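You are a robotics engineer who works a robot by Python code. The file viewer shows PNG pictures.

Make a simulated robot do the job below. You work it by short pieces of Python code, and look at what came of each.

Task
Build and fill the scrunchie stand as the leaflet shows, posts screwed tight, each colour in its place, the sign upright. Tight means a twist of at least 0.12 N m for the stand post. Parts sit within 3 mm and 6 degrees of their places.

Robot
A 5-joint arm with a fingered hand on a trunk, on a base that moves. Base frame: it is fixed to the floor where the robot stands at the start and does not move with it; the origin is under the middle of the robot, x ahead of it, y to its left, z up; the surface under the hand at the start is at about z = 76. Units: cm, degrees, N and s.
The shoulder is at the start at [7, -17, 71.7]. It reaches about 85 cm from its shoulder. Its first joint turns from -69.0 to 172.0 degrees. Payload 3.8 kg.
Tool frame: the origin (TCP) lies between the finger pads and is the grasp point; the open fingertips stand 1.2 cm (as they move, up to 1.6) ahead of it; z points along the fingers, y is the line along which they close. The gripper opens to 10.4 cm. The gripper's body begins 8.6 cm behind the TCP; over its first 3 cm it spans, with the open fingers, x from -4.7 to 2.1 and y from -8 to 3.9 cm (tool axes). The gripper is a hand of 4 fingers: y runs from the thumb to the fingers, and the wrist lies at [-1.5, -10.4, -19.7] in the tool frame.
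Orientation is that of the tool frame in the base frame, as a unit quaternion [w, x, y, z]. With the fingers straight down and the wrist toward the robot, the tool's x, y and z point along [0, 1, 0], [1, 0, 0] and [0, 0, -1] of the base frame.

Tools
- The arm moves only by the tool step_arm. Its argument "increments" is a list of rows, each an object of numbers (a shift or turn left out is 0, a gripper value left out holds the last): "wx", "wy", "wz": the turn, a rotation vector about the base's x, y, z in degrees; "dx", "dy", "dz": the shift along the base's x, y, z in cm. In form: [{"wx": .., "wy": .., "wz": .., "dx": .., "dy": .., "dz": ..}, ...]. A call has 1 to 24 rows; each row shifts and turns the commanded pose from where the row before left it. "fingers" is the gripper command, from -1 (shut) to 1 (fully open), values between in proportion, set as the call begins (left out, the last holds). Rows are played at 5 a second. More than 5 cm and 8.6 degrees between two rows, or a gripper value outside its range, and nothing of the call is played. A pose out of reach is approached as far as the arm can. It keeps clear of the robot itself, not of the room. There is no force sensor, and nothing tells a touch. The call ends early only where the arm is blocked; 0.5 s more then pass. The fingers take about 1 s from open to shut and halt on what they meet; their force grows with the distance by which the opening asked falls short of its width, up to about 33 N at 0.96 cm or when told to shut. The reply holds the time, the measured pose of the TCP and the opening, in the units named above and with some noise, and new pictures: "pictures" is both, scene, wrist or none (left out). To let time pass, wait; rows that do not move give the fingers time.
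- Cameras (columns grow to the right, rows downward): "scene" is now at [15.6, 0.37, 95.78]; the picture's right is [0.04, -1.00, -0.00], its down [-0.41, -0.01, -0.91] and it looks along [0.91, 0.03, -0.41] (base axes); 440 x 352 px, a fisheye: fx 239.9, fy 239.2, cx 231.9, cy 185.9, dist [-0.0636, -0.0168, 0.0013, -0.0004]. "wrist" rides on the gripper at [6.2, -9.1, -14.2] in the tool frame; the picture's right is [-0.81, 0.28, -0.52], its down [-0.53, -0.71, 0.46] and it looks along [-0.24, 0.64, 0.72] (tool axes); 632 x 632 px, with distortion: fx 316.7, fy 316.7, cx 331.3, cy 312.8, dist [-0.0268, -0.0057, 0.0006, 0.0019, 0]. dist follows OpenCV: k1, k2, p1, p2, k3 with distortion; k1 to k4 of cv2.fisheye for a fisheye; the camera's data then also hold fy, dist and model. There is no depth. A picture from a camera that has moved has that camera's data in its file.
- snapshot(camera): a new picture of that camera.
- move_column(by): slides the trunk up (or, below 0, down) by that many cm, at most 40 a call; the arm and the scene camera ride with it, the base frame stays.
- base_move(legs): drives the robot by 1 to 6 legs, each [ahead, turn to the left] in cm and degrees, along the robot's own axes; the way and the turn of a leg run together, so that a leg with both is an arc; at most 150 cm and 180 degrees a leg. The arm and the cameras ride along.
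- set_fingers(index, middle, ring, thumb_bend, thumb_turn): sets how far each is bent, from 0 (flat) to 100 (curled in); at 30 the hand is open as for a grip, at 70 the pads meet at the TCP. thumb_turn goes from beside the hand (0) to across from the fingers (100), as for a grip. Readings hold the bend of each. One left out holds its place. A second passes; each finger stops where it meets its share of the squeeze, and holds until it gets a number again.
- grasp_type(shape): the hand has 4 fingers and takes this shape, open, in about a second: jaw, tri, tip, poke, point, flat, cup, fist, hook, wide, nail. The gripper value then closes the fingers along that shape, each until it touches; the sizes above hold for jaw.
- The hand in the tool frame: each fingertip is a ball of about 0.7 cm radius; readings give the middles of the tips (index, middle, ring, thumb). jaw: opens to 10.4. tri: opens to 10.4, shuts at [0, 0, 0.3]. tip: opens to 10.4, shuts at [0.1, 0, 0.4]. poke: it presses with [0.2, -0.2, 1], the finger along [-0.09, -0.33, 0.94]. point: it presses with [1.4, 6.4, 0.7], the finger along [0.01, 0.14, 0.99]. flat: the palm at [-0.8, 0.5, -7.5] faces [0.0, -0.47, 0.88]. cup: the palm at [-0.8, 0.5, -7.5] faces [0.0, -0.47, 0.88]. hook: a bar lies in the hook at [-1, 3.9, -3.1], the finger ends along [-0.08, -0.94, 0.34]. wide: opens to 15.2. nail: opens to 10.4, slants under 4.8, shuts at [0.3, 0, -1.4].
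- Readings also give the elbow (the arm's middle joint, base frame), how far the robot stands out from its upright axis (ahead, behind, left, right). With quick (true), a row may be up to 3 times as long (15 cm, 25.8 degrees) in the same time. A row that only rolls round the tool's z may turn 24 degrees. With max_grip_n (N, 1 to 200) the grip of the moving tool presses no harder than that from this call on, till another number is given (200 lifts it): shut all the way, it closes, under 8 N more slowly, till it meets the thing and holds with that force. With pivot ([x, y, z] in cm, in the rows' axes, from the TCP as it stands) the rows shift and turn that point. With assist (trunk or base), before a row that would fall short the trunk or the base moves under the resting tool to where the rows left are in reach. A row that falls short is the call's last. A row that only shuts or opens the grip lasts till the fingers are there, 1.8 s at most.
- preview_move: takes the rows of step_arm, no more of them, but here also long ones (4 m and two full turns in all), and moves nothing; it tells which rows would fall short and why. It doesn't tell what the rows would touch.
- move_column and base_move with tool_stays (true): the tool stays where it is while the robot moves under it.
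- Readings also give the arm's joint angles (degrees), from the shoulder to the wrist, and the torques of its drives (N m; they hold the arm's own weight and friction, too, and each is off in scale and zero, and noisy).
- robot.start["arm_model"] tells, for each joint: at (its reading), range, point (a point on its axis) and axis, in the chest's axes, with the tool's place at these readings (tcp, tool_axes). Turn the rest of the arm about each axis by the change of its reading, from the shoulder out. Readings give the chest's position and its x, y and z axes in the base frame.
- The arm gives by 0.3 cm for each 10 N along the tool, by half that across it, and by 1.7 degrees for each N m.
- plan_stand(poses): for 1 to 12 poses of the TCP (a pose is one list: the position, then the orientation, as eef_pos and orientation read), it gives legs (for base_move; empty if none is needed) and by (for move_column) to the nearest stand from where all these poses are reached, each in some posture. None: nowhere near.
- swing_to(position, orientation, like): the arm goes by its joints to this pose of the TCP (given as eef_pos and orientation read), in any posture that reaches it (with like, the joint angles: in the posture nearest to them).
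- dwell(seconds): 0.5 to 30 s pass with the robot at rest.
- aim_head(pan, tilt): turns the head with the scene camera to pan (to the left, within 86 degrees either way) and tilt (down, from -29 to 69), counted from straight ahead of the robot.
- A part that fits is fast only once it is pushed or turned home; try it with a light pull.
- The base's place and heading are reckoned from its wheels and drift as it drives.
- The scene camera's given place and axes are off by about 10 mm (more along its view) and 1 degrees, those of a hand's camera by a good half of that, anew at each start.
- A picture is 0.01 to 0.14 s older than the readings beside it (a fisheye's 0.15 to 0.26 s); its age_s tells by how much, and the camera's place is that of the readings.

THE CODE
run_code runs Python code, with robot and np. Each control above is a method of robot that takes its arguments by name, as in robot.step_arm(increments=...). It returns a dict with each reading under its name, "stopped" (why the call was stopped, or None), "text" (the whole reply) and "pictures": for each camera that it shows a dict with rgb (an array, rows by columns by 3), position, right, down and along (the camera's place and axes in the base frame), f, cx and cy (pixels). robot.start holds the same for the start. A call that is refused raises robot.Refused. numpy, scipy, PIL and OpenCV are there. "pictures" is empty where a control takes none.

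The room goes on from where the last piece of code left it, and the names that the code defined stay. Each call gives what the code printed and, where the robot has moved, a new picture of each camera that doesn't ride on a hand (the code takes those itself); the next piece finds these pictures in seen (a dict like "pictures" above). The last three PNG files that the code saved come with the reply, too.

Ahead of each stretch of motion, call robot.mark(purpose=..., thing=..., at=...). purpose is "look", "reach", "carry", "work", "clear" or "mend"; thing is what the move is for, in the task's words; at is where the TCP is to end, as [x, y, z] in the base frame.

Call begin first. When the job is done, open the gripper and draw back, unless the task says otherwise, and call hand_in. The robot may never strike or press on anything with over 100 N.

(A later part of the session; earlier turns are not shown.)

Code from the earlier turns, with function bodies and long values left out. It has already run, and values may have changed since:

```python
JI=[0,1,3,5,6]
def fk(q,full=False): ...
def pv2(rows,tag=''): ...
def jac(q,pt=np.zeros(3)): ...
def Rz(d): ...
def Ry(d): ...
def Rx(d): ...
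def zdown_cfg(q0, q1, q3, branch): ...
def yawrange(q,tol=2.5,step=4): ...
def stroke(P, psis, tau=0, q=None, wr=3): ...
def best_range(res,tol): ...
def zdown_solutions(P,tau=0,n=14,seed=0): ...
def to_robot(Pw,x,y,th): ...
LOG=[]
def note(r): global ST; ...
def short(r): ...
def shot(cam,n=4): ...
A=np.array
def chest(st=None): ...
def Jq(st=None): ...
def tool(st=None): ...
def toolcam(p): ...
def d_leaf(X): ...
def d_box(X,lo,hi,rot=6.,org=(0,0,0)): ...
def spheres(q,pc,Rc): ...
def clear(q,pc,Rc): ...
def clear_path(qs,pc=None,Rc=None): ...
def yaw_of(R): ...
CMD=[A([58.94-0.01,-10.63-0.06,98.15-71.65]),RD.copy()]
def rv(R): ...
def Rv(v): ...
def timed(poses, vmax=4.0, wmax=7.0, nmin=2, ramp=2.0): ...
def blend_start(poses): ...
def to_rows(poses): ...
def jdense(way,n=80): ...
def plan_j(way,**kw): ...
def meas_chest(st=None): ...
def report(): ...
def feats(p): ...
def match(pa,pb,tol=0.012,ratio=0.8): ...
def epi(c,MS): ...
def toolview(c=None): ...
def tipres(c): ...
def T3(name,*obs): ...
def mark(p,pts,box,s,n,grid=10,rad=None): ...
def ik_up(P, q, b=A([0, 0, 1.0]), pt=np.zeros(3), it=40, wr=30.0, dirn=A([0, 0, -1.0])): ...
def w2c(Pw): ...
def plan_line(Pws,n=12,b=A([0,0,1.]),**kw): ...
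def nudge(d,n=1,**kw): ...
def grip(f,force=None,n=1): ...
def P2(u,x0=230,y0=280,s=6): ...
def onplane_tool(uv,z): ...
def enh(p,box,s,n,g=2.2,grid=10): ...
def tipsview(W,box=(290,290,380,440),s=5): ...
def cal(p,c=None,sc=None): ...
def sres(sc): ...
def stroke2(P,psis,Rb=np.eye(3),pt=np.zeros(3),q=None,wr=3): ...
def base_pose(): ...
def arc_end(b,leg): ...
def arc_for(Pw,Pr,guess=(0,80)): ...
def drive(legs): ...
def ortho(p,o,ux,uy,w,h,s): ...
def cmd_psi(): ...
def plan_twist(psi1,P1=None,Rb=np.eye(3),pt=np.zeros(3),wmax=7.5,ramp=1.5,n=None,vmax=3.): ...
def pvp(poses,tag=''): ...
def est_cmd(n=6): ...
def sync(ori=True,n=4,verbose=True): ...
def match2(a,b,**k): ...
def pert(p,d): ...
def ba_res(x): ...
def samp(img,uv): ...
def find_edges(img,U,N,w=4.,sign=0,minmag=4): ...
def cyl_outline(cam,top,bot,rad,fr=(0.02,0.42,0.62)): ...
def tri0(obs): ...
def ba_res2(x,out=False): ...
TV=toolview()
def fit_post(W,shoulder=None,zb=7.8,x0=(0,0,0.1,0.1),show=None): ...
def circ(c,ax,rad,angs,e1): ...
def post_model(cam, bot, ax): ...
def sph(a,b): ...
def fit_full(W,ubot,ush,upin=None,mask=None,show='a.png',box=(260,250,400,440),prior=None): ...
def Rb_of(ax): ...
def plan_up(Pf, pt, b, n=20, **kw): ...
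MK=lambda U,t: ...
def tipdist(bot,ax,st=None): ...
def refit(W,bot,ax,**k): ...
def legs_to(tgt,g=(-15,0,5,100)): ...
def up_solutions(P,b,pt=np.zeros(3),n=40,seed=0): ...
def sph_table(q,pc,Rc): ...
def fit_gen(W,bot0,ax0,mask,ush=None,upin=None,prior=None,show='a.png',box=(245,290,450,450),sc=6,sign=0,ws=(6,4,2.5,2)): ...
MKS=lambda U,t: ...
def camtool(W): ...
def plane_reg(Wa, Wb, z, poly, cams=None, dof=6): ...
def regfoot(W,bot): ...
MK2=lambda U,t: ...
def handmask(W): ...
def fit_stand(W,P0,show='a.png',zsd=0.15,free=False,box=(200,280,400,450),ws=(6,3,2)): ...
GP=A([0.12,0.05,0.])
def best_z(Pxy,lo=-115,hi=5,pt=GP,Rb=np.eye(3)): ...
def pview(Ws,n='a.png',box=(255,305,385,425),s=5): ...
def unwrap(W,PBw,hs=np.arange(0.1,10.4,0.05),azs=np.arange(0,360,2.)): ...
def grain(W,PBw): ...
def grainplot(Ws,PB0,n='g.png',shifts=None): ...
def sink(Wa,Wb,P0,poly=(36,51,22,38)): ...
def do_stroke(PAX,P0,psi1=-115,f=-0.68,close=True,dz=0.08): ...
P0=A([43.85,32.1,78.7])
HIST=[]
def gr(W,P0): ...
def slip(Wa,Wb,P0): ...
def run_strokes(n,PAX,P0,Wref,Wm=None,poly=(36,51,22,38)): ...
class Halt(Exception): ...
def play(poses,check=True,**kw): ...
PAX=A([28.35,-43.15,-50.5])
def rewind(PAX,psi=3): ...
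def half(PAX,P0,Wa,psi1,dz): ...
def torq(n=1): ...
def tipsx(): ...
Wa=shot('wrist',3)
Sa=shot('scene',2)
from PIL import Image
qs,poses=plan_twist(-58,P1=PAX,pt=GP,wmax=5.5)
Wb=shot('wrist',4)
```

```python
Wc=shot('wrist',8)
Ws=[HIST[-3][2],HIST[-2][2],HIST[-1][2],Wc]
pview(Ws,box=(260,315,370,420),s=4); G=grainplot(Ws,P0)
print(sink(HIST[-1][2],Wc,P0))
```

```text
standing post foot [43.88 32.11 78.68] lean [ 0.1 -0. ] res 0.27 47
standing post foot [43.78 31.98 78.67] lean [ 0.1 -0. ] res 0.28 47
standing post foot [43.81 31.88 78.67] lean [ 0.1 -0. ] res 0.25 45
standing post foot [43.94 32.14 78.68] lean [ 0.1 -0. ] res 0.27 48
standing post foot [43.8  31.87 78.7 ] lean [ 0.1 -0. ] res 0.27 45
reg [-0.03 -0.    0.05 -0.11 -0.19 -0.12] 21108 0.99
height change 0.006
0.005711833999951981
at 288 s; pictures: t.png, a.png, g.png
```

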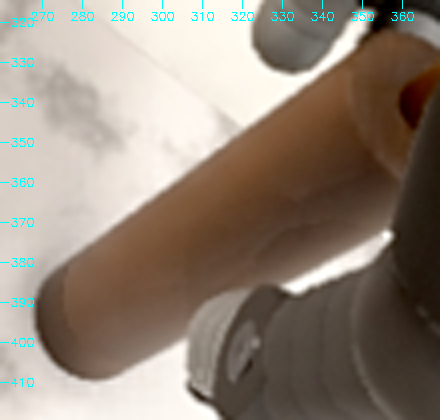

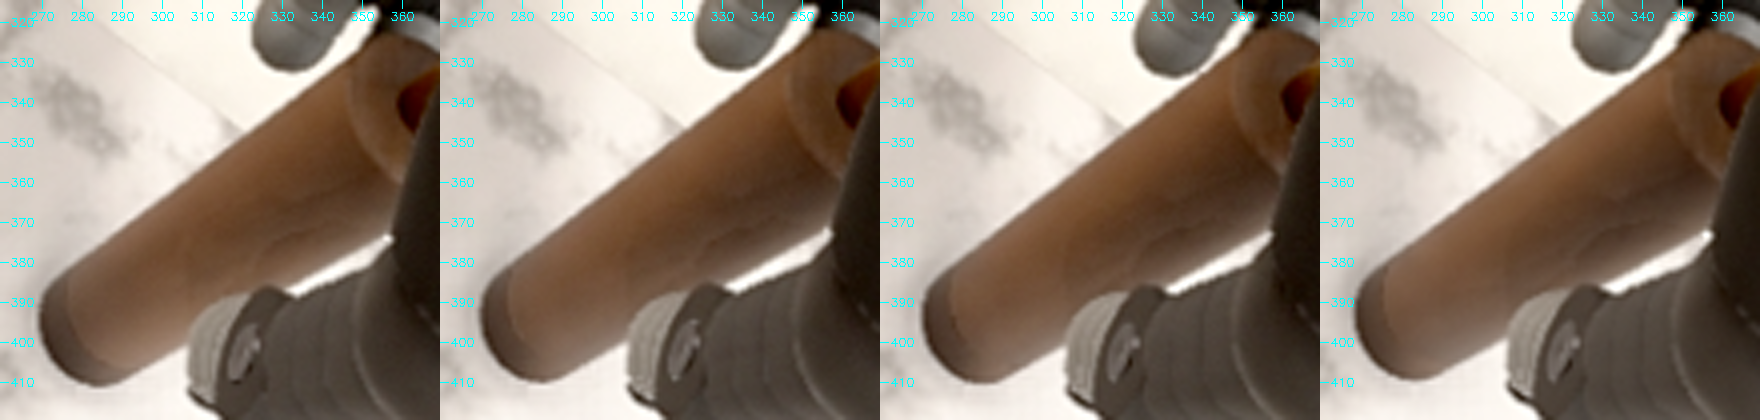

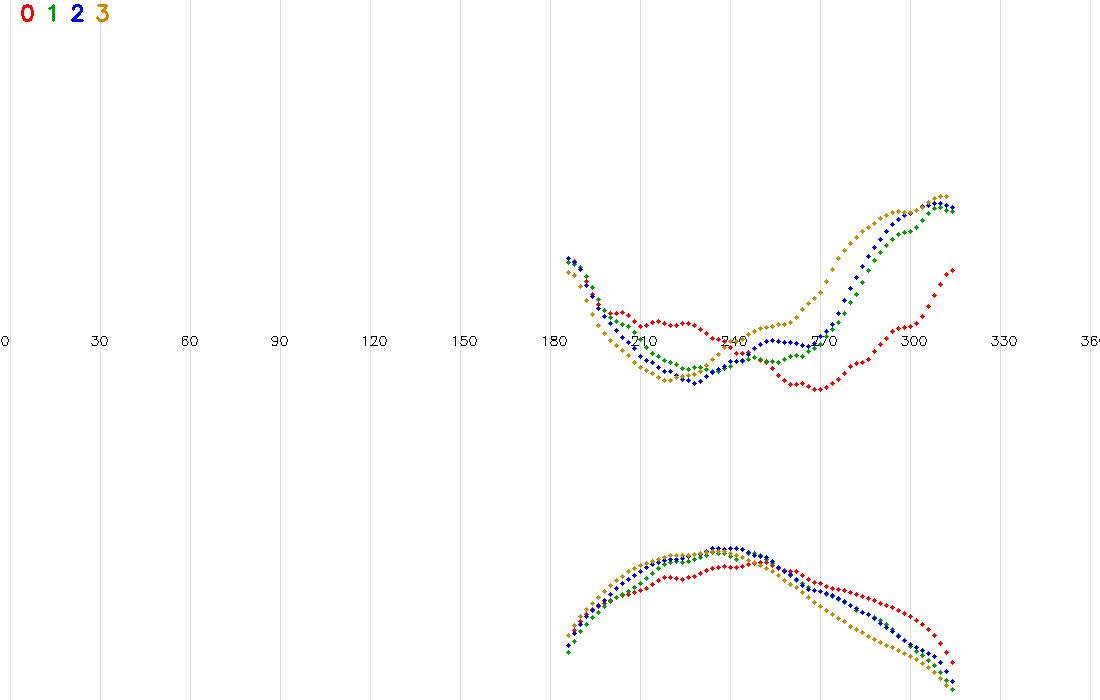

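```python
from scipy.spatial.transform import Rotation as Rot
def q2R(q): return Rot.from_quat([q[1],q[2],q[3],q[0]]).as_matrix()
last=None
for s in LOG:
    if s['t']>165 and s['t']!=last:
        last=s['t']; R=q2R(s['orientation']); ft=A(s['fingertips'])
        print(s['t'],round((yaw_of(R)-98.7+180)%360-180),s['finger_gap'],A(s['joint torques']),ft[[0,1,3],0],ft[[0,1,3],1])
```

```text
165.9 -115 1.95 [ 1.64  6.58 -1.09  4.46 -0.06 -0.86  0.09] [ 0.85 -0.89  0.1 ] [ 1.58  1.53 -1.6 ]
170.8 5 4.03 [ 0.87  7.48 -1.01  2.65 -0.04  0.21  0.25] [ 0.88 -0.91  0.04] [ 2.55  2.69 -2.65]
171.9 5 2.04 [ 1.78  8.36 -0.89  3.73 -0.07  0.32  0.3 ] [ 0.84 -0.95  0.05] [ 1.71  1.51 -1.38]
174.2 -55 1.95 [-1.26  7.68 -1.15  4.83 -0.06  0.08  0.23] [ 0.9  -0.96  0.02] [ 1.66  1.61 -1.54]
176.3 -115 1.95 [ 1.62  7.16 -0.91  4.6  -0.04 -0.8   0.15] [ 0.92 -0.92  0.06] [ 1.59  1.43 -1.51]
181.0 5 4.05 [ 0.07  8.21 -1.22  2.68 -0.05  0.23  0.21] [ 0.91 -0.85  0.05] [ 2.59  2.6  -2.79]
182.7 5 1.84 [ 0.61  8.37 -0.98  2.84 -0.06  0.06  0.18] [ 0.94 -1.01  0.  ] [ 1.56  1.53 -1.42]
183.4 5 1.98 [ 0.26  8.37 -1.16  2.94 -0.04  0.07  0.24] [ 0.94 -0.93  0.1 ] [ 1.56  1.59 -1.55]
185.7 -55 2.05 [-0.52  8.25 -0.92  4.33 -0.05 -0.42  0.15] [ 0.91 -1.    0.1 ] [ 1.61  1.47 -1.55]
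186.7 -55 2.0 [-0.74  9.18 -1.11  5.07 -0.04 -0.51  0.2 ] [ 0.96 -1.    0.1 ] [ 1.57  1.47 -1.55]
189.0 -115 1.96 [ 1.92  7.85 -0.81  4.84 -0.05 -1.1   0.15] [ 0.81 -0.87  0.04] [ 1.61  1.49 -1.63]
193.8 3 3.82 [ 1.04  7.54 -1.11  2.8  -0.08  0.09  0.24] [ 0.87 -0.89 -0.1 ] [ 2.58  2.68 -2.78]
195.8 3 1.79 [ 0.89  7.71 -1.01  3.63 -0.1   0.28  0.22] [ 0.94 -0.95  0.02] [ 1.66  1.41 -1.74]
198.7 -54 1.88 [-1.06  8.3  -0.85  4.8  -0.06 -0.06  0.24] [ 0.94 -0.95  0.02] [ 1.66  1.41 -1.74]
200.8 -115 1.79 [ 3.59  8.41 -0.95  5.43 -0.05  0.06  0.3 ] [ 0.94 -0.92  0.02] [ 1.66  1.49 -1.74]
206.1 3 3.77 [ 0.62  7.46 -1.08  3.36 -0.06  0.08  0.19] [ 0.89 -0.91  0.01] [ 2.62  2.73 -2.7 ]
207.4 3 2.08 [ 1.37  8.49 -1.06  3.33 -0.06  0.33  0.28] [ 0.93 -0.86 -0.02] [ 1.69  1.59 -1.44]
209.5 -55 1.94 [-0.78  8.14 -1.15  4.42 -0.07 -0.24  0.21] [ 0.92 -0.86 -0.02] [ 1.72  1.59 -1.44]
211.8 -115 1.89 [ 0.98  5.77 -1.08  4.16 -0.06 -0.99 -0.01] [ 0.92 -0.91  0.1 ] [ 1.72  1.63 -1.39]
216.3 3 3.86 [ 0.01  7.85 -1.23  3.04 -0.06  0.25  0.25] [ 0.88 -0.83  0.04] [ 2.61  2.54 -2.68]
217.4 3 2.15 [ 0.87  7.99 -1.11  3.11 -0.04  0.26  0.16] [ 0.82 -0.91  0.1 ] [ 1.68  1.56 -1.42]
219.5 -55 1.95 [-0.95  7.81 -1.04  4.18 -0.08 -0.28  0.12] [ 0.9  -0.91 -0.02] [ 1.68  1.56 -1.44]
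221.7 -115 1.91 [ 1.24  6.06 -0.96  4.62 -0.05 -1.13  0.09] [ 0.9  -0.81  0.06] [ 1.68  1.56 -1.51]
226.4 3 3.86 [ 0.3   8.08 -1.19  3.12 -0.05  0.09  0.27] [ 0.89 -0.83 -0.03] [ 2.72  2.77 -2.77]
227.5 3 2.19 [ 0.62  7.65 -1.09  3.09 -0.06  0.34  0.18] [ 0.93 -0.93  0.  ] [ 1.66  1.54 -1.5 ]
229.5 -55 1.95 [-1.81  7.52 -0.84  4.48 -0.06 -0.58  0.13] [ 0.93 -0.93  0.07] [ 1.66  1.54 -1.65]
231.5 -115 1.94 [ 1.1   5.44 -1.02  4.9  -0.05 -1.18  0.03] [ 0.93 -0.93  0.12] [ 1.66  1.54 -1.53]
236.1 3 3.86 [ 0.98  7.31 -1.05  3.22 -0.07  0.16  0.23] [ 0.87 -0.96  0.07] [ 2.74  2.65 -2.69]
237.6 3 1.69 [ 1.09  8.3  -1.    3.84 -0.06  0.28  0.29] [ 0.92 -0.85  0.09] [ 1.44  1.32 -1.61]
239.7 -55 1.99 [-0.8   7.53 -0.99  3.87 -0.05 -0.23  0.13] [ 0.9  -0.84  0.09] [ 1.63  1.45 -1.61]
242.0 -115 1.88 [ 1.58  6.36 -0.91  4.95 -0.06 -0.99  0.02] [ 0.9  -0.95  0.09] [ 1.63  1.54 -1.64]
246.7 3 3.95 [ 0.2   7.93 -1.12  2.87 -0.06  0.25  0.12] [ 0.91 -0.94 -0.02] [ 2.55  2.7  -2.72]
248.1 3 1.84 [ 1.    8.39 -1.07  3.06 -0.05  0.12  0.21] [ 0.92 -0.94  0.05] [ 1.5   1.6  -1.54]
250.2 -55 1.82 [-1.16  6.71 -1.14  4.53 -0.05 -0.33  0.12] [ 0.86 -0.88  0.01] [ 1.6   1.56 -1.59]
252.5 -115 1.84 [ 1.36  6.   -0.98  4.33 -0.08 -0.74  0.02] [ 0.86 -0.84  0.09] [ 1.6   1.59 -1.56]
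257.1 3 3.86 [ 0.13  8.14 -0.93  2.88 -0.06  0.21  0.17] [ 0.85 -0.94 -0.04] [ 2.6   2.62 -2.84]
258.4 3 1.74 [ 0.79  8.95 -1.07  2.95 -0.09  0.13  0.22] [ 0.93 -0.94  0.11] [ 1.36  1.49 -1.59]
260.5 -55 1.79 [-1.77  7.74 -1.12  4.29 -0.04 -0.55  0.2 ] [ 0.87 -0.88 -0.06] [ 1.56  1.61 -1.67]
262.8 -115 1.78 [ 2.4   7.89 -1.1   5.62 -0.06 -0.4   0.16] [ 1.03 -0.9  -0.06] [ 1.52  1.49 -1.67]
267.6 3 3.9 [-0.28  7.89 -1.01  3.03 -0.09  0.23  0.23] [ 0.86 -0.91 -0.04] [ 2.66  2.62 -2.7 ]
269.1 3 1.9 [ 1.24  8.46 -1.05  2.8  -0.08  0.19  0.24] [ 0.86 -0.79  0.17] [ 1.45  1.54 -1.49]
271.2 -55 1.8 [-0.53  7.85 -1.12  4.6  -0.06 -0.32  0.25] [ 0.86 -0.79 -0.14] [ 1.45  1.54 -1.57]
273.5 -115 1.83 [ 1.65  8.15 -1.09  5.49 -0.06 -0.71  0.21] [ 0.82 -0.81  0.05] [ 1.59  1.47 -1.6 ]
278.4 3 3.82 [ 0.26  8.6  -0.97  3.15 -0.07  0.14  0.22] [ 0.84 -0.93  0.  ] [ 2.59  2.62 -2.78]
280.4 3 1.7 [ 0.27  8.61 -1.2   3.2  -0.06  0.06  0.22] [ 0.89 -0.78 -0.03] [ 1.35  1.53 -1.58]
282.3 -27 1.65 [-0.87  8.23 -1.26  3.15 -0.05 -0.73  0.21] [ 0.88 -0.9  -0.31] [ 1.3   1.55 -1.58]
284.2 -58 1.56 [-5.08  8.83 -0.74  2.11 -0.06 -2.25 -0.11] [ 0.86 -0.79  0.5 ] [ 1.11  1.69 -1.34]
287.5 3 3.86 [ 0.02  8.02 -0.83  3.07 -0.06  0.24  0.27] [ 0.91 -0.82 -0.01] [ 2.62  2.56 -2.68]
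at 288 s; pictures: none, as the robot has not moved
```

```python
sn=robot.snapshot(camera='wrist'); print(sn.keys()); print(sn['text'][:600])
q=Jq(); P,R,Jv,Jw,pts=jac(q,GP)
print('axes in tool',(R.T@Jw).T.round(3)); print('pts in tool',((pts-P)@R).round(2))
print(len(LOG))
seen_t=set()
for s in LOG:
    if s['t']<165 and s['t'] not in seen_t:
        seen_t.add(s['t']); print(s['t'],s['finger_gap'],A(s['joint angles'])[JI],A(s['joint torques']))
```

```text
dict_keys(['stopped', 'text', 'taken', 'pictures'])
taken
axes in tool [[-0.998 -0.053  0.013]
 [ 0.021 -0.595 -0.804]
 [-0.386  0.737 -0.555]
 [-0.386  0.737 -0.555]
 [-0.     0.602  0.799]]
pts in tool [[ 33.49 -19.04 -51.25]
 [ 26.58 -19.41 -51.16]
 [ -4.79 -28.58 -41.51]
 [ -1.62 -10.5  -19.72]
 [ -1.62  -7.18 -15.33]]
110
6.7 10.36 [ 126.8   -4.5   24.4 -114.2    4.5] [15.02  0.97 -0.99  4.9  -0.04  0.55  0.2 ]
7.9 10.36 [ 126.9   -4.5   24.3 -114.2    4.5] [14.93  0.75 -1.23  5.04 -0.07  0.53  0.2 ]
10.9 10.38 [ 72.5  -5.4  48.3 -83.8  -2.5] [19.41 -0.38 -1.03  6.83 -0.05  0.63  0.17]
12.5 10.38 [ 72.6  -5.4  48.  -83.7  -2.4] [19.62 -1.11 -0.88  6.87 -0.05  0.55  0.2 ]
13.4 10.21 [ 72.6  -5.4  48.  -83.7  -2.4] [19.65 -0.63 -1.24  6.83 -0.08  0.55  0.19]
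15.1 5.15 [ 61.9  -4.9  45.3 -70.4  -3.5] [18.89 -0.94 -0.95  7.5  -0.07  0.45  0.22]
15.7 4.3 [ 62.6  -5.   44.  -69.6  -3.4] [19.09 -1.55 -1.05  7.56 -0.04  0.44  0.19]
16.4 2.15 [ 62.5  -5.   44.  -69.7  -3.4] [19.24 -0.93 -0.98  7.03 -0.07  0.5   0.21]
20.8 0.0 [ 62.7  -4.9  44.  -69.8  -3.4] [18.96 -1.21 -0.92  7.37 -0.04  0.42  0.22]
21.7 4.18 [ 61.7  -5.   46.2 -71.   -3.5] [19.65 -1.35 -1.07  7.   -0.05  0.53  0.19]
26.0 4.89 [ 61.6  -5.   46.4 -71.1  -3.5] [20.15 -0.67 -1.14  7.67 -0.08  0.5   0.22]
27.5 2.04 [ 61.5  -5.   46.3 -71.   -3.5] [19.34 -1.25 -1.2   7.39 -0.05  0.56  0.22]
29.0 1.96 [ 61.9  -5.1  50.8 -75.8  -3.8] [19.61 -0.92 -1.21  7.04 -0.05  0.63  0.17]
33.0 1.79 [ 61.9  -5.   51.  -76.   -3.8] [19.92 -0.75 -1.06  7.22 -0.06  0.5   0.22]
37.2 1.82 [ -19.9   37.   110.5 -100.3  109.8] [ 2.52  8.21 -0.99  5.34 -0.07 -0.34  0.17]
41.6 1.75 [ -19.9   37.1  110.4 -100.3  109.8] [ 1.46  8.75 -0.95  5.77 -0.06 -0.17  0.24]
43.8 1.82 [-41.2  53.9 114.9 -58.6  89.9] [-0.48  8.05 -0.95  4.47 -0.05 -0.11  0.24]
45.9 1.7 [-53.2  70.9 102.9 -10.   66.9] [ 0.11  8.32 -1.25  2.74 -0.09  0.29  0.23]
46.8 1.01 [-53.3  70.9 102.9 -10.   67. ] [ 0.58  7.89 -0.93  3.05 -0.06  0.22  0.21]
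47.8 1.29 [-53.3  71.  103.  -10.   67.1] [ 0.51  7.34 -1.15  2.9  -0.07  0.19  0.18]
49.8 1.23 [-48.3  63.9  83.1  27.5  74.3] [ 0.06  9.22 -1.23  2.45 -0.06  0.6   0.2 ]
51.4 0.25 [-53.   71.2 101.9 -13.6  84.5] [ 0.19  8.36 -0.95  2.58 -0.06  0.19  0.16]
63.3 9.71 [-53.   71.2 101.9 -13.4  84.5] [ 0.8   8.12 -1.13  2.95 -0.04  0.14  0.15]
69.1 9.63 [-53.1  71.4 101.9 -13.5  84.7] [ 0.82  7.56 -0.96  2.48 -0.03  0.19  0.2 ]
72.1 6.92 [-57.5  58.4  75.4  22.2  49.1] [-3.23  7.33 -1.02  1.13 -0.05  0.42  0.18]
77.0 6.92 [-57.5  58.5  75.5  22.1  49.3] [-3.33  7.01 -1.02  1.53 -0.07  0.26  0.15]
77.8 6.92 [-56.8  58.   74.2  22.3  50.5] [-3.39  7.22 -1.04  0.94 -0.03  0.36  0.16]
81.8 6.92 [-56.8  58.1  74.1  22.5  50.6] [-3.53  7.44 -1.04  0.92 -0.06  0.34  0.17]
82.7 9.74 [-56.8  58.1  74.1  22.4  50.5] [-3.64  7.24 -0.95  1.17 -0.05  0.31  0.18]
84.8 6.13 [-56.3  57.8  73.8  21.8  51.3] [-3.69  7.08 -1.17  1.31 -0.04  0.31  0.18]
86.3 5.19 [-56.4  57.9  73.8  21.9  51.4] [-3.85  7.22 -1.09  1.49 -0.07  0.27  0.15]
87.8 1.98 [-56.3  57.8  73.8  21.8  51.4] [-3.93  7.6  -1.08  1.23 -0.08  0.33  0.19]
89.0 1.94 [-56.3  57.8  74.   21.7  51.3] [-3.53  8.24 -1.13  1.21 -0.04  0.44  0.22]
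94.2 1.94 [-56.5  58.1  74.1  21.8  51.6] [-3.9   8.27 -1.07  1.33 -0.05  0.42  0.25]
98.5 1.97 [ 8.3  3.8 58.2 23.5 93.7] [ 8.37  1.39 -0.93  7.37 -0.05  0.85  0.13]
103.6 1.99 [ 8.   3.8 59.  23.  93.7] [ 8.25  1.59 -1.05  7.45 -0.05  0.96  0.15]
110.2 2.0 [ 7.9  3.8 59.2 22.9 93.7] [ 8.76  1.12 -0.99  7.22 -0.05  0.95  0.13]
111.7 1.73 [13.5  4.5 39.9 32.2 92.3] [ 8.92  1.9  -0.97  6.1  -0.07  1.    0.18]
112.7 1.88 [13.9  4.5 38.9 32.9 92.3] [ 8.99  1.02 -1.14  5.29 -0.09  0.68  0.05]
113.6 1.59 [15.2  4.3 35.6 34.8 92. ] [ 9.07  0.76 -1.03  6.26 -0.05  0.8   0.13]
115.1 1.61 [18.1  3.9 31.4 36.2 91.6] [10.47  1.25 -1.18  6.02 -0.03  0.8   0.13]
116.2 1.61 [20.9  3.4 26.8 38.  91.1] [10.01  0.46 -1.04  6.26 -0.06  0.8   0.09]
117.5 5.6 [16.8  4.5 33.6 35.3 92.1] [ 9.59  1.51 -1.1   6.24 -0.07  0.78  0.17]
118.8 5.6 [16.7  4.4 33.8 35.2 92.1] [ 9.1   1.22 -1.19  6.26 -0.06  0.82  0.17]
123.0 5.12 [-53.3  71.2 102.7  -9.7  67.4] [-0.01  8.44 -0.84  2.84 -0.04  0.25  0.17]
125.1 5.12 [-53.4  71.5 102.7  -9.7  67.6] [ 1.24  7.62 -1.1   2.68 -0.05  0.28  0.14]
126.0 5.12 [-53.9  72.7 103.6 -10.7  68.8] [ 0.29  8.28 -1.08  2.7  -0.06  0.24  0.18]
127.5 5.12 [-53.8  72.9 103.8 -10.9  69. ] [ 0.41  7.37 -1.12  2.73 -0.08  0.23  0.13]
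128.2 5.12 [-53.9  72.7 103.6 -10.7  68.8] [ 0.3   8.09 -0.96  2.89 -0.06  0.19  0.21]
129.7 1.96 [-53.9  72.6 103.6 -10.6  68.7] [ 1.97  7.78 -0.93  3.21 -0.05  0.32  0.24]
132.4 1.9 [-38.3  50.4 115.9 -65.5  91.6] [-0.55  8.86 -0.99  4.47 -0.09 -0.21  0.13]
135.1 1.91 [ -14.1   33.8  106.6 -109.2  118.5] [ 1.95  8.57 -0.99  3.81 -0.06 -0.57  0.24]
136.4 3.86 [ -14.2   33.8  106.5 -109.1  118.4] [ 2.64  8.23 -1.06  5.56 -0.01 -0.32  0.21]
140.3 3.86 [-54.4  73.5 103.4 -10.1  69.4] [ 1.35  7.26 -1.12  3.06 -0.06  0.07  0.27]
141.4 2.31 [-54.4  73.4 103.4 -10.1  69.4] [ 1.42  7.49 -0.94  2.89 -0.06  0.34  0.2 ]
145.1 1.77 [ -14.    33.5  106.7 -109.7  118.4] [ 2.71  8.37 -1.09  4.64 -0.09 -0.22  0.21]
150.2 3.95 [-54.5  73.4 103.9 -10.7  69.4] [ 1.11  7.41 -0.92  3.07 -0.07  0.17  0.19]
151.5 2.01 [-54.4  73.3 103.8 -10.5  69.3] [ 1.66  7.77 -1.12  2.65 -0.04  0.21  0.17]
155.2 1.95 [ -13.6   33.4  106.5 -109.9  118. ] [ 0.42  6.61 -1.11  3.58 -0.06 -0.96  0.09]
160.0 4.03 [-54.3  73.1 103.7 -10.4  68.9] [ 0.06  7.78 -1.04  2.73 -0.06  0.19  0.14]
161.5 1.89 [-54.3  73.  103.7 -10.5  69. ] [ 0.42  7.85 -1.14  3.23 -0.07  0.24  0.26]
163.7 1.93 [-37.8  50.  116.2 -66.4  91.2] [-1.07  6.65 -1.18  4.65 -0.07 -0.16  0.18]
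at 288 s; pictures: none, as the robot has not moved
```

```python
U=[];seen_t=set()
for s in LOG:
    if s['t'] not in seen_t: seen_t.add(s['t']); U.append(s)
free=[s for s in U if s['finger_gap']>3.5 or 29<=s['t']<=46 or 94<s['t']<111]
def greg(q):
    # regressors: for each joint, torque from weights on the outer links
    p,R,pts,axs=fk(q,True); g=A([0,0,1.])
    rows=[]
    cand=[pts[2],pts[3],pts[3]+R[:,0]*10,pts[3]+R[:,1]*10,pts[3]+R[:,2]*10,pts[1]]
    lvl=[1,2,4,4,4,0]
    for j in range(5):
        rows.append([ (axs[j]@np.cross((c-pts[j])/100,g)) if l>=j else 0 for c,l in zip(cand,lvl)]+[1])
    return A(rows)
Q=[A(s['joint angles'])[JI] for s in free]; T=A([A(s['joint torques'])[JI] for s in free]); X=A([greg(q) for q in Q])
GC=[];GS=[]
for j in range(5):
    c=np.linalg.lstsq(X[:,j].T@X[:,j]+1e-7*np.eye(7),X[:,j].T@T[:,j],rcond=None)[0]; GC.append(c); GS.append((X[:,j]@c-T[:,j]).std()); print(j,c.round(2),round(GS[-1],3))
def wrench(q,t,n=1,verbose=True):
    d=t-A([greg(q)[j]@GC[j] for j in range(5)]); P,R,Jv,Jw,_=jac(q,GP)
    H=np.hstack([(R.T@Jv).T/100,(R.T@Jw).T]); sd=A(GS)*np.sqrt(1/n+0.15); pr=A([30,30,15,0.08,0.08,1.])
    C=np.linalg.inv(H.T@np.diag(sd**-2.)@H+np.diag(pr**-2.)); w=C@H.T@(d/sd**2)
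    return w,np.sqrt(np.diag(C))
for s in U:
    if s['t']>129 and s['finger_gap']<2.5:
        w,sd=wrench(A(s['joint angles'])[JI],A(s['joint torques'])[JI]); print(s['t'],round((yaw_of(q2R(s['orientation']))-98.7+180)%360-180),'F',w[:3].round(1),'Mz',w[5].round(3),'+-',sd[5].round(3))
```

```text
0 [ 30.47   6.12   1.86   4.79   2.31 -15.23   0.48] 0.399
1 [29.58  1.95  2.78  5.93  3.93  0.   -0.12] 0.328
2 [ 0.    8.95 -3.58  4.62  9.7   0.    1.36] 0.176
3 [ 0.    0.    0.64  6.21  7.36  0.   -0.09] 0.062
4 [  0.     0.    -1.47 -28.8  -40.4    0.     0.29] 0.036
129.7 5 F [0.7 4.5 4.6] Mz 0.028 +- 0.06
132.4 -55 F [-0.9  1.1 -0.2] Mz -0.074 +- 0.063
135.1 -115 F [0.3 3.7 3.8] Mz 0.051 +- 0.069
141.4 5 F [0.9 4.2 6.5] Mz -0.037 +- 0.06
145.1 -115 F [1.1 2.  2.8] Mz -0.019 +- 0.069
151.5 5 F [-0.   4.2  5.3] Mz -0.046 +- 0.06
155.2 -115 F [-3.1  1.7  5.3] Mz 0.051 +- 0.069
161.5 5 F [ 0.2 -2.6 -4.7] Mz 0.065 +- 0.06
163.7 -55 F [-0.1 -2.4  2.7] Mz 0.083 +- 0.063
165.9 -115 F [-2.9  0.   2.9] Mz 0.058 +- 0.069
171.9 5 F [ 0.1 -1.5 -7.4] Mz 0.105 +- 0.06
174.2 -55 F [ 0.6 -1.1  2.4] Mz 0.039 +- 0.063
176.3 -115 F [-2.2  0.6  2.2] Mz 0.07 +- 0.069
182.7 5 F [-1.2 -3.4 -7.4] Mz 0.01 +- 0.06
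183.4 5 F [-1.1 -5.2 -9.9] Mz 0.073 +- 0.06
185.7 -55 F [-1.5  0.3  0. ] Mz 0.018 +- 0.063
186.7 -55 F [-2.3 -0.5 -4.2] Mz 0.047 +- 0.063
189.0 -115 F [-2.9  1.2 -0.2] Mz 0.064 +- 0.069
195.8 3 F [ 0.8 -0.2 -1.4] Mz 0.033 +- 0.06
198.7 -54 F [-0.1 -0.4  0.6] Mz 0.045 +- 0.063
200.8 -115 F [2.1 0.4 1.5] Mz 0.046 +- 0.068
207.4 3 F [-0.2  0.5 -3.3] Mz 0.051 +- 0.06
209.5 -55 F [-0.7  0.2  1. ] Mz 0.054 +- 0.063
211.8 -115 F [-4.1 -0.4  4.1] Mz 0.014 +- 0.069
217.4 3 F [0.  1.4 1.1] Mz -0.06 +- 0.06
219.5 -55 F [-1.   0.1  2.1] Mz -0.023 +- 0.063
221.7 -115 F [-4.4 -0.8  2.1] Mz 0.12 +- 0.069
227.5 3 F [0.8 2.3 4. ] Mz -0.056 +- 0.06
229.5 -55 F [-2.4 -2.4 -0.1] Mz 0.062 +- 0.063
231.5 -115 F [-5.4 -2.2  1.7] Mz 0.103 +- 0.068
237.6 3 F [ 0.1 -1.4 -6.1] Mz 0.108 +- 0.06
239.7 -55 F [-0.5  0.6  3.8] Mz -0.009 +- 0.063
242.0 -115 F [-4.  -1.   1.3] Mz 0.005 +- 0.068
248.1 3 F [-0.9 -0.1 -3.2] Mz 0.032 +- 0.06
250.2 -55 F [-0.9 -2.4  2.1] Mz 0.044 +- 0.063
252.5 -115 F [-3.  -0.5  4.3] Mz -0.005 +- 0.069
258.4 3 F [-1.6 -2.2 -7.6] Mz 0.023 +- 0.06
260.5 -55 F [-2.1 -1.6  0.6] Mz 0.118 +- 0.063
262.8 -115 F [-0.7 -0.3  0.1] Mz -0.031 +- 0.068
269.1 3 F [-0.8  2.   0.1] Mz 0.029 +- 0.06
271.2 -55 F [-0.8 -0.5  0.3] Mz 0.129 +- 0.063
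273.5 -115 F [-1.7  0.5 -0.6] Mz 0.035 +- 0.069
280.4 3 F [-1.3 -4.  -9.1] Mz 0.06 +- 0.06
282.3 -27 F [-3.3 -1.6 -3.3] Mz 0.161 +- 0.061
284.2 -58 F [-10.3  -1.4  -2.2] Mz 0.032 +- 0.063
at 288 s; pictures: none, as the robot has not moved
```

```python
def in_tool(W,Pw):
    c=cal(W); Rw=A([c['right'],c['down'],c['along']]); Rt=A([TV['right'],TV['down'],TV['along']])
    return TV['position']+Rt.T@(Rw@(A(Pw)-c['position']))
Pf=fit_stand(Wc,P0,show=None); a=in_tool(Wc,Pf); b=in_tool(Wc,Pf+[0,0,7.5]); print(a.round(2),b.round(2))
for W in (Wa,Wb):
    Pf=fit_stand(W,P0,show=None); print(in_tool(W,Pf+[0,0,7.2]).round(2),tipsx.__name__,A(W['st']['fingertips'])[[0,1,3]])
fit_post(Wc,zb=7.5,x0=(0.1,0.1,0.1,0.1),show='a.png')
```

```text
standing post foot [43.96 32.19 78.57] lean [ 0. -0.] res 0.26 48
[ 0.07 -0.16  7.46] [-0.03 -0.06 -0.04]
standing post foot [43.81 32.14 78.55] lean [ 0. -0.] res 0.26 46
[-0.13  0.02  0.31] tipsx [[ 0.88  1.3   0.36]
 [-0.9   1.55  0.25]
 [-0.31 -1.58  0.14]]
standing post foot [43.91 31.94 78.53] lean [ 0. -0.] res 0.24 39
[-0.45 -0.06  0.32] tipsx [[ 0.86  1.11  0.25]
 [-0.79  1.69  0.45]
 [ 0.5  -1.34  0.17]]
post bottom [ 0.06 -0.15  7.5 ] at tips [-0.07 -0.  ] tilt x,y deg [ 1.  -1.2] res 0.27 51
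at 288 s; pictures: a.png
```

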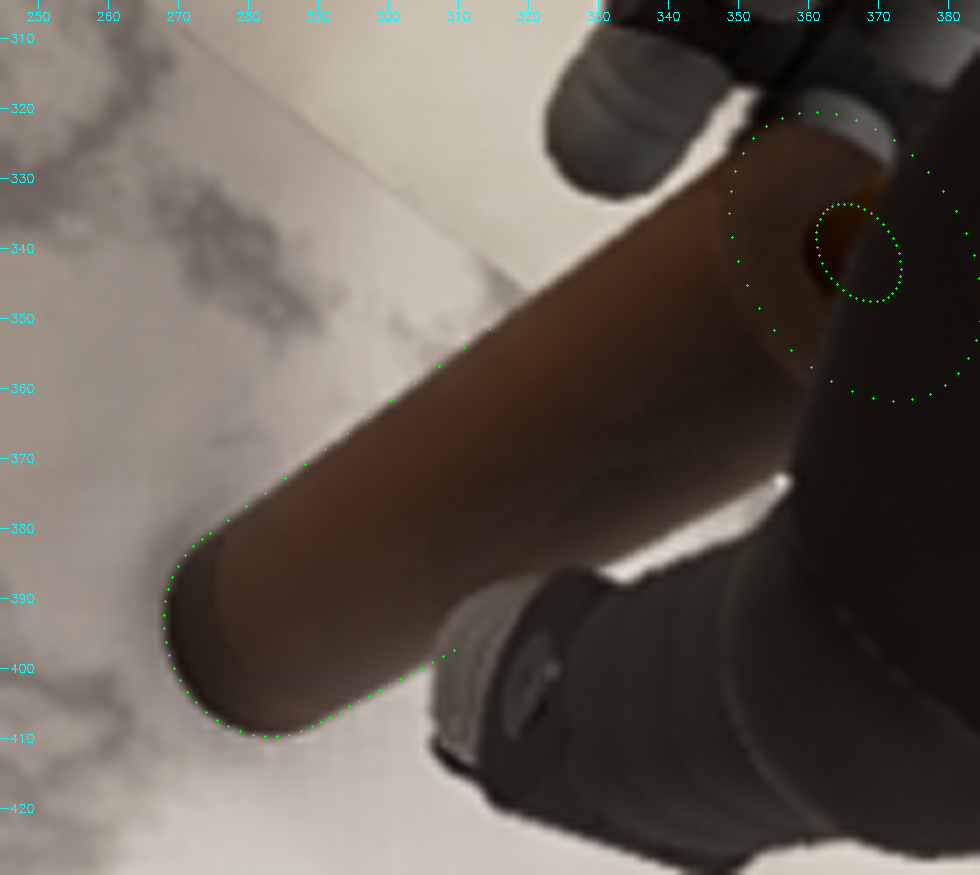

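```python
robot.mark(purpose="work", thing="stand post (left), final tightening", at=[43.9,32.1,86.0])
d=CMD[1]@A([-0.17,-0.06,0]); PAX=PAX+[d[0],d[1],0]
pc,Rc=chest(); nudge(Rc@A([d[0],d[1],0]),1)
r=grip(-0.85); print(r['finger_gap'],tipsx(),wrench(Jq(),A(r['joint torques'])[JI])[0].round(2))
Wd=shot('wrist',3); Pf=fit_stand(Wd,P0,show=None); print(in_tool(Wd,Pf+[0,0,7.2]).round(2))
pview([Wd])
```

```text
1.51 ('tips x', array([ 1.  , -1.04, -0.05]), 'y', array([ 1.33,  1.27, -1.68])) [-0.08  3.68  6.66  0.   -0.03  0.02]
standing post foot [43.89 32.06 78.51] lean [ 0. -0.] res 0.28 46
[ 0.08 -0.1   0.22]
at 289 s; pictures: scene, t.png, a.png
```

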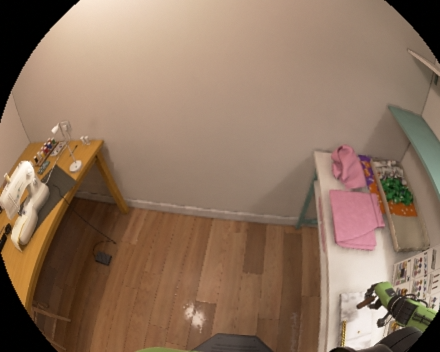

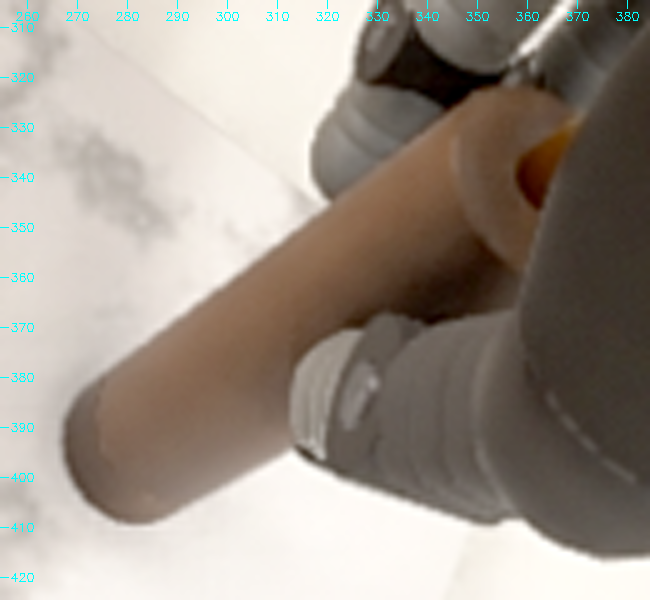

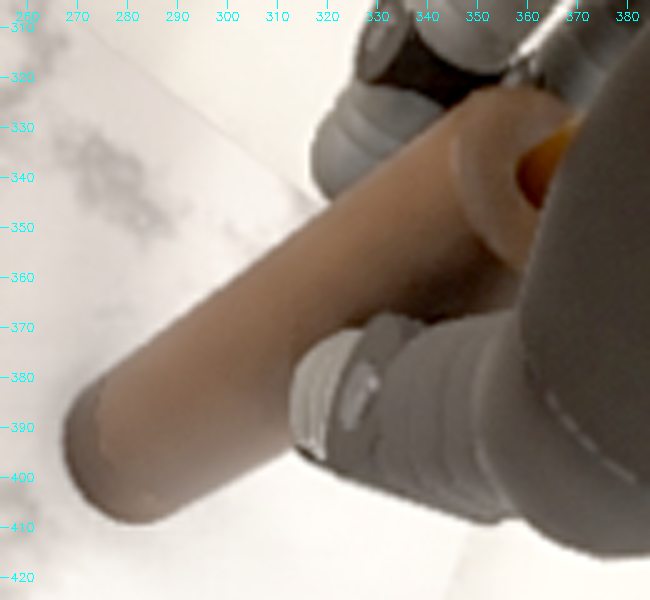

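```python
qs,poses=plan_twist(-25,P1=PAX,pt=GP,wmax=4.5); r=play(poses)
Ts=[A(r['joint torques'])[JI]]; print(r['finger_gap'],tipsx())
for i in range(2):
    r=note(robot.dwell(seconds=0.5)); Ts.append(A(r['joint torques'])[JI])
print(A(Ts)); print([x.round(3) for x in wrench(Jq(),np.mean(Ts,0),3)],r['finger_gap'],tipsx()); report()
We=shot('wrist',4); Pf=fit_stand(We,P0,show=None); print(in_tool(We,Pf+[0,0,7.2]).round(2))
pview([Wa,We]); G=grainplot([Wa,We,Wd],P0)
```

```text
twist 3 -> -25 worst tilt 0.79
1.35 ('tips x', array([ 0.89, -0.95, -0.46]), 'y', array([ 1.42,  1.42, -1.67]))
[[-0.98  7.74  3.87 -0.09  0.22]
 [-0.66  8.14  4.62  0.33  0.34]
 [-0.68  7.93  4.78  0.5   0.44]]
[array([ 1.051, -1.174, -0.213,  0.005,  0.039,  0.098]), array([0.487, 0.651, 1.075, 0.08 , 0.076, 0.05 ])] 1.36 ('tips x', array([ 1.03, -0.89, -0.18]), 'y', array([ 1.34,  1.09, -1.61]))
meas-cmd [-0.   -0.11  0.04] [-0.8 -0.1  0.4] meas-fk [-0.12  0.05  0.09] [-0.  -0.1  0.1] yaw 74.1 z axis [ 0.012 -0.004 -1.   ]
standing post foot [43.86 32.06 78.57] lean [ 0. -0.] res 0.26 47
[ 0.31 -0.14  0.2 ]
standing post foot [43.77 32.11 78.67] lean [ 0.1 -0. ] res 0.29 45
standing post foot [43.83 32.02 78.68] lean [ 0. -0.] res 0.26 47
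standing post foot [43.86 31.99 78.66] lean [ 0.1 -0. ] res 0.32 45
at 292 s; pictures: scene, t.png, a.png, g.png
```

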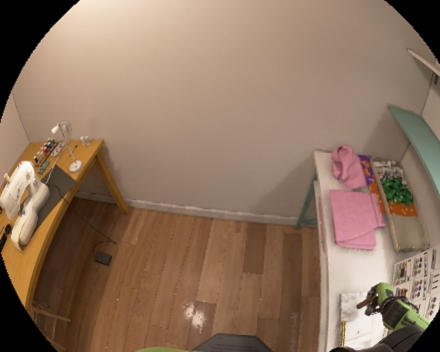

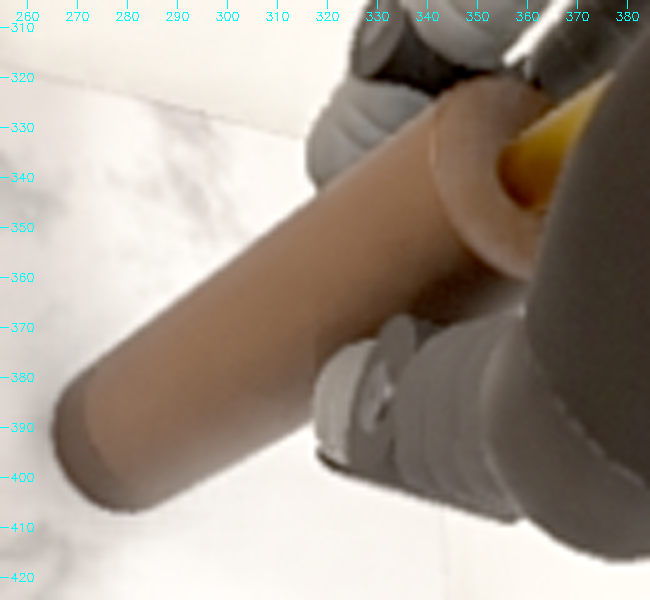

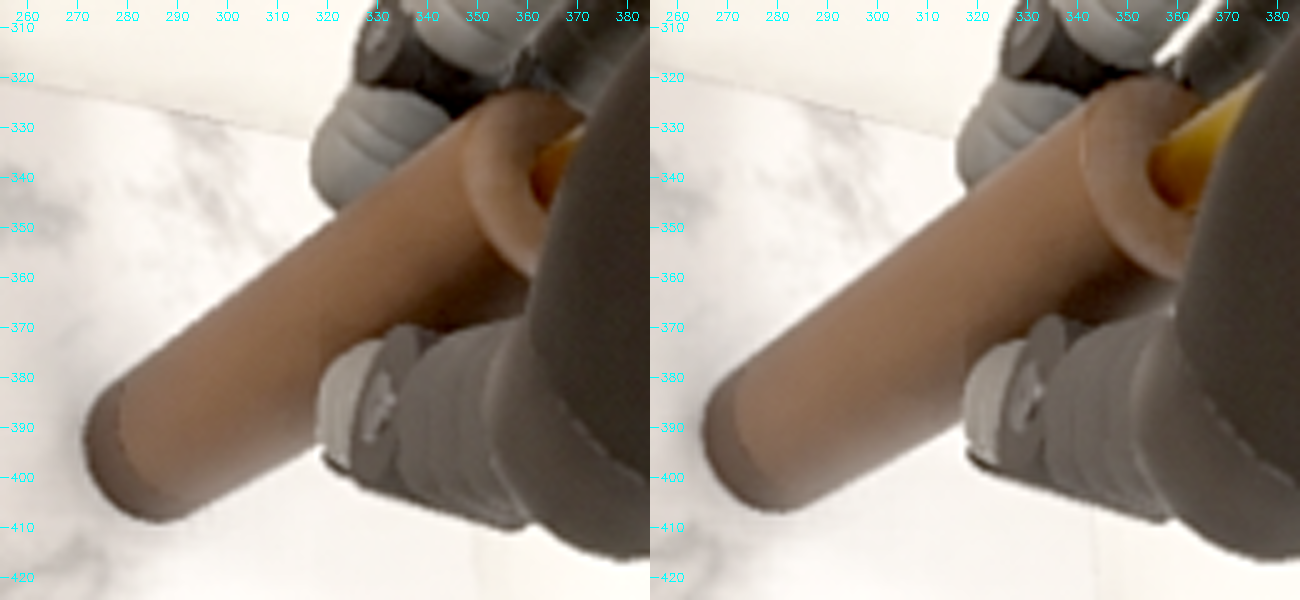

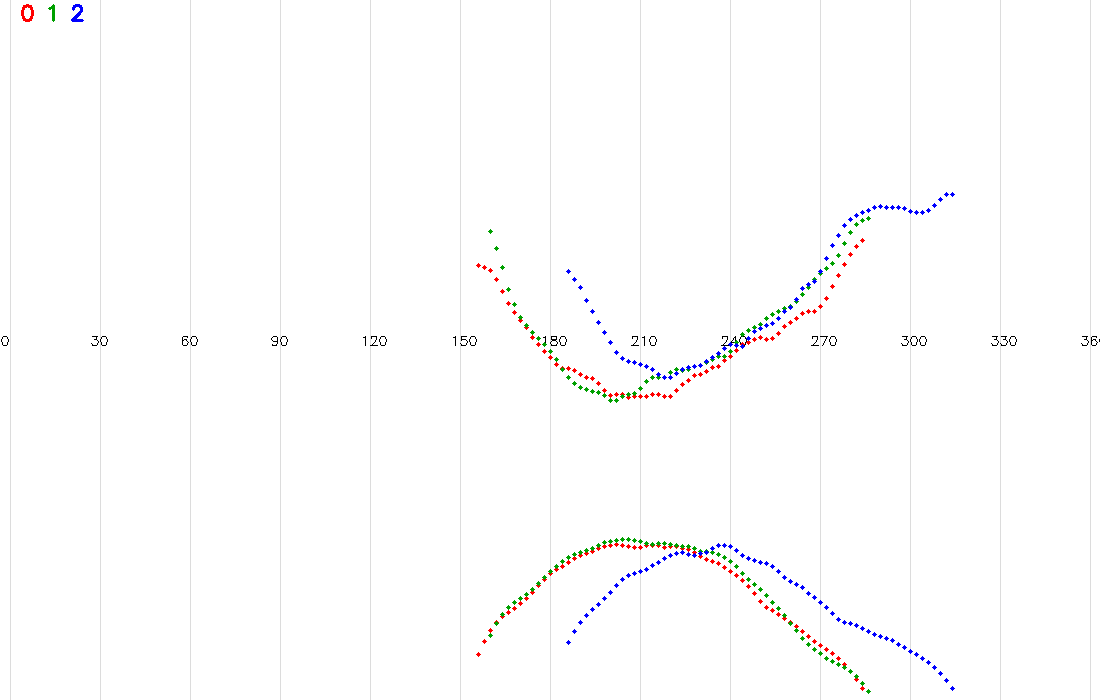

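```python
psi=-25; Wl=[]
for i in range(3):
    psi-=9; d=CMD[1]@A([0.12,0,0]); PAX=PAX+[d[0],d[1],0]
    qs,poses=plan_twist(psi,P1=PAX,pt=GP,wmax=4.5); r=play(poses)
    w=wrench(Jq(),A(r['joint torques'])[JI])[0]; W=shot('wrist',2); Wl.append(W); Pf=fit_stand(W,P0,show=None)
    print(r['t'],r['finger_gap'],tipsx(),'F',w[:3].round(1),'Mz',w[5].round(3),'post',in_tool(W,Pf+[0,0,7.2]).round(2),A(r['joint torques'])[JI])
    if abs(w[0])>8 or A(r['fingertips'])[3,0]>0.3: break
pview(Wl,s=4); G=grainplot([We]+Wl,P0)
```

```text
twist -25 -> -34 worst tilt 0.39
standing post foot [43.91 32.07 78.47] lean [ 0. -0.] res 0.27 47
293.3 1.35 ('tips x', array([ 1.03, -0.94, -0.18]), 'y', array([ 1.34,  1.2 , -1.61])) F [ 4.2 -0.3 -2.3] Mz 0.328 post [ 0.33 -0.14  0.19] [1.69 7.61 6.39 0.74 0.6 ]
twist -34 -> -43 worst tilt 0.20
standing post foot [43.87 32.13 78.52] lean [ 0. -0.] res 0.28 48
294.2 1.4 ('tips x', array([ 0.81, -0.94, -0.11]), 'y', array([ 1.5,  1.2, -1.6])) F [ 6.3 -2.2 -2.3] Mz 0.428 post [ 0.34 -0.17  0.17] [2.01 7.02 7.63 1.11 0.73]
twist -43 -> -52 worst tilt 0.20
standing post foot [44.   32.03 78.59] lean [-0.  0.] res 0.22 47
295.5 1.44 ('tips x', array([ 0.81, -0.94,  0.1 ]), 'y', array([ 1.5 ,  1.2 , -1.54])) F [ 6.  -4.4 -2.5] Mz 0.332 post [ 0.21 -0.1   0.28] [1.75 6.72 8.06 1.09 0.62]
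standing post foot [43.83 32.02 78.68] lean [ 0. -0.] res 0.26 47
standing post foot [43.84 32.02 78.66] lean [ 0. -0.] res 0.35 47
standing post foot [43.82 32.1  78.66] lean [ 0. -0.] res 0.33 47
standing post foot [43.96 32.02 78.67] lean [ 0. -0.] res 0.2 47
at 295 s; pictures: scene, t.png, a.png, g.png
```

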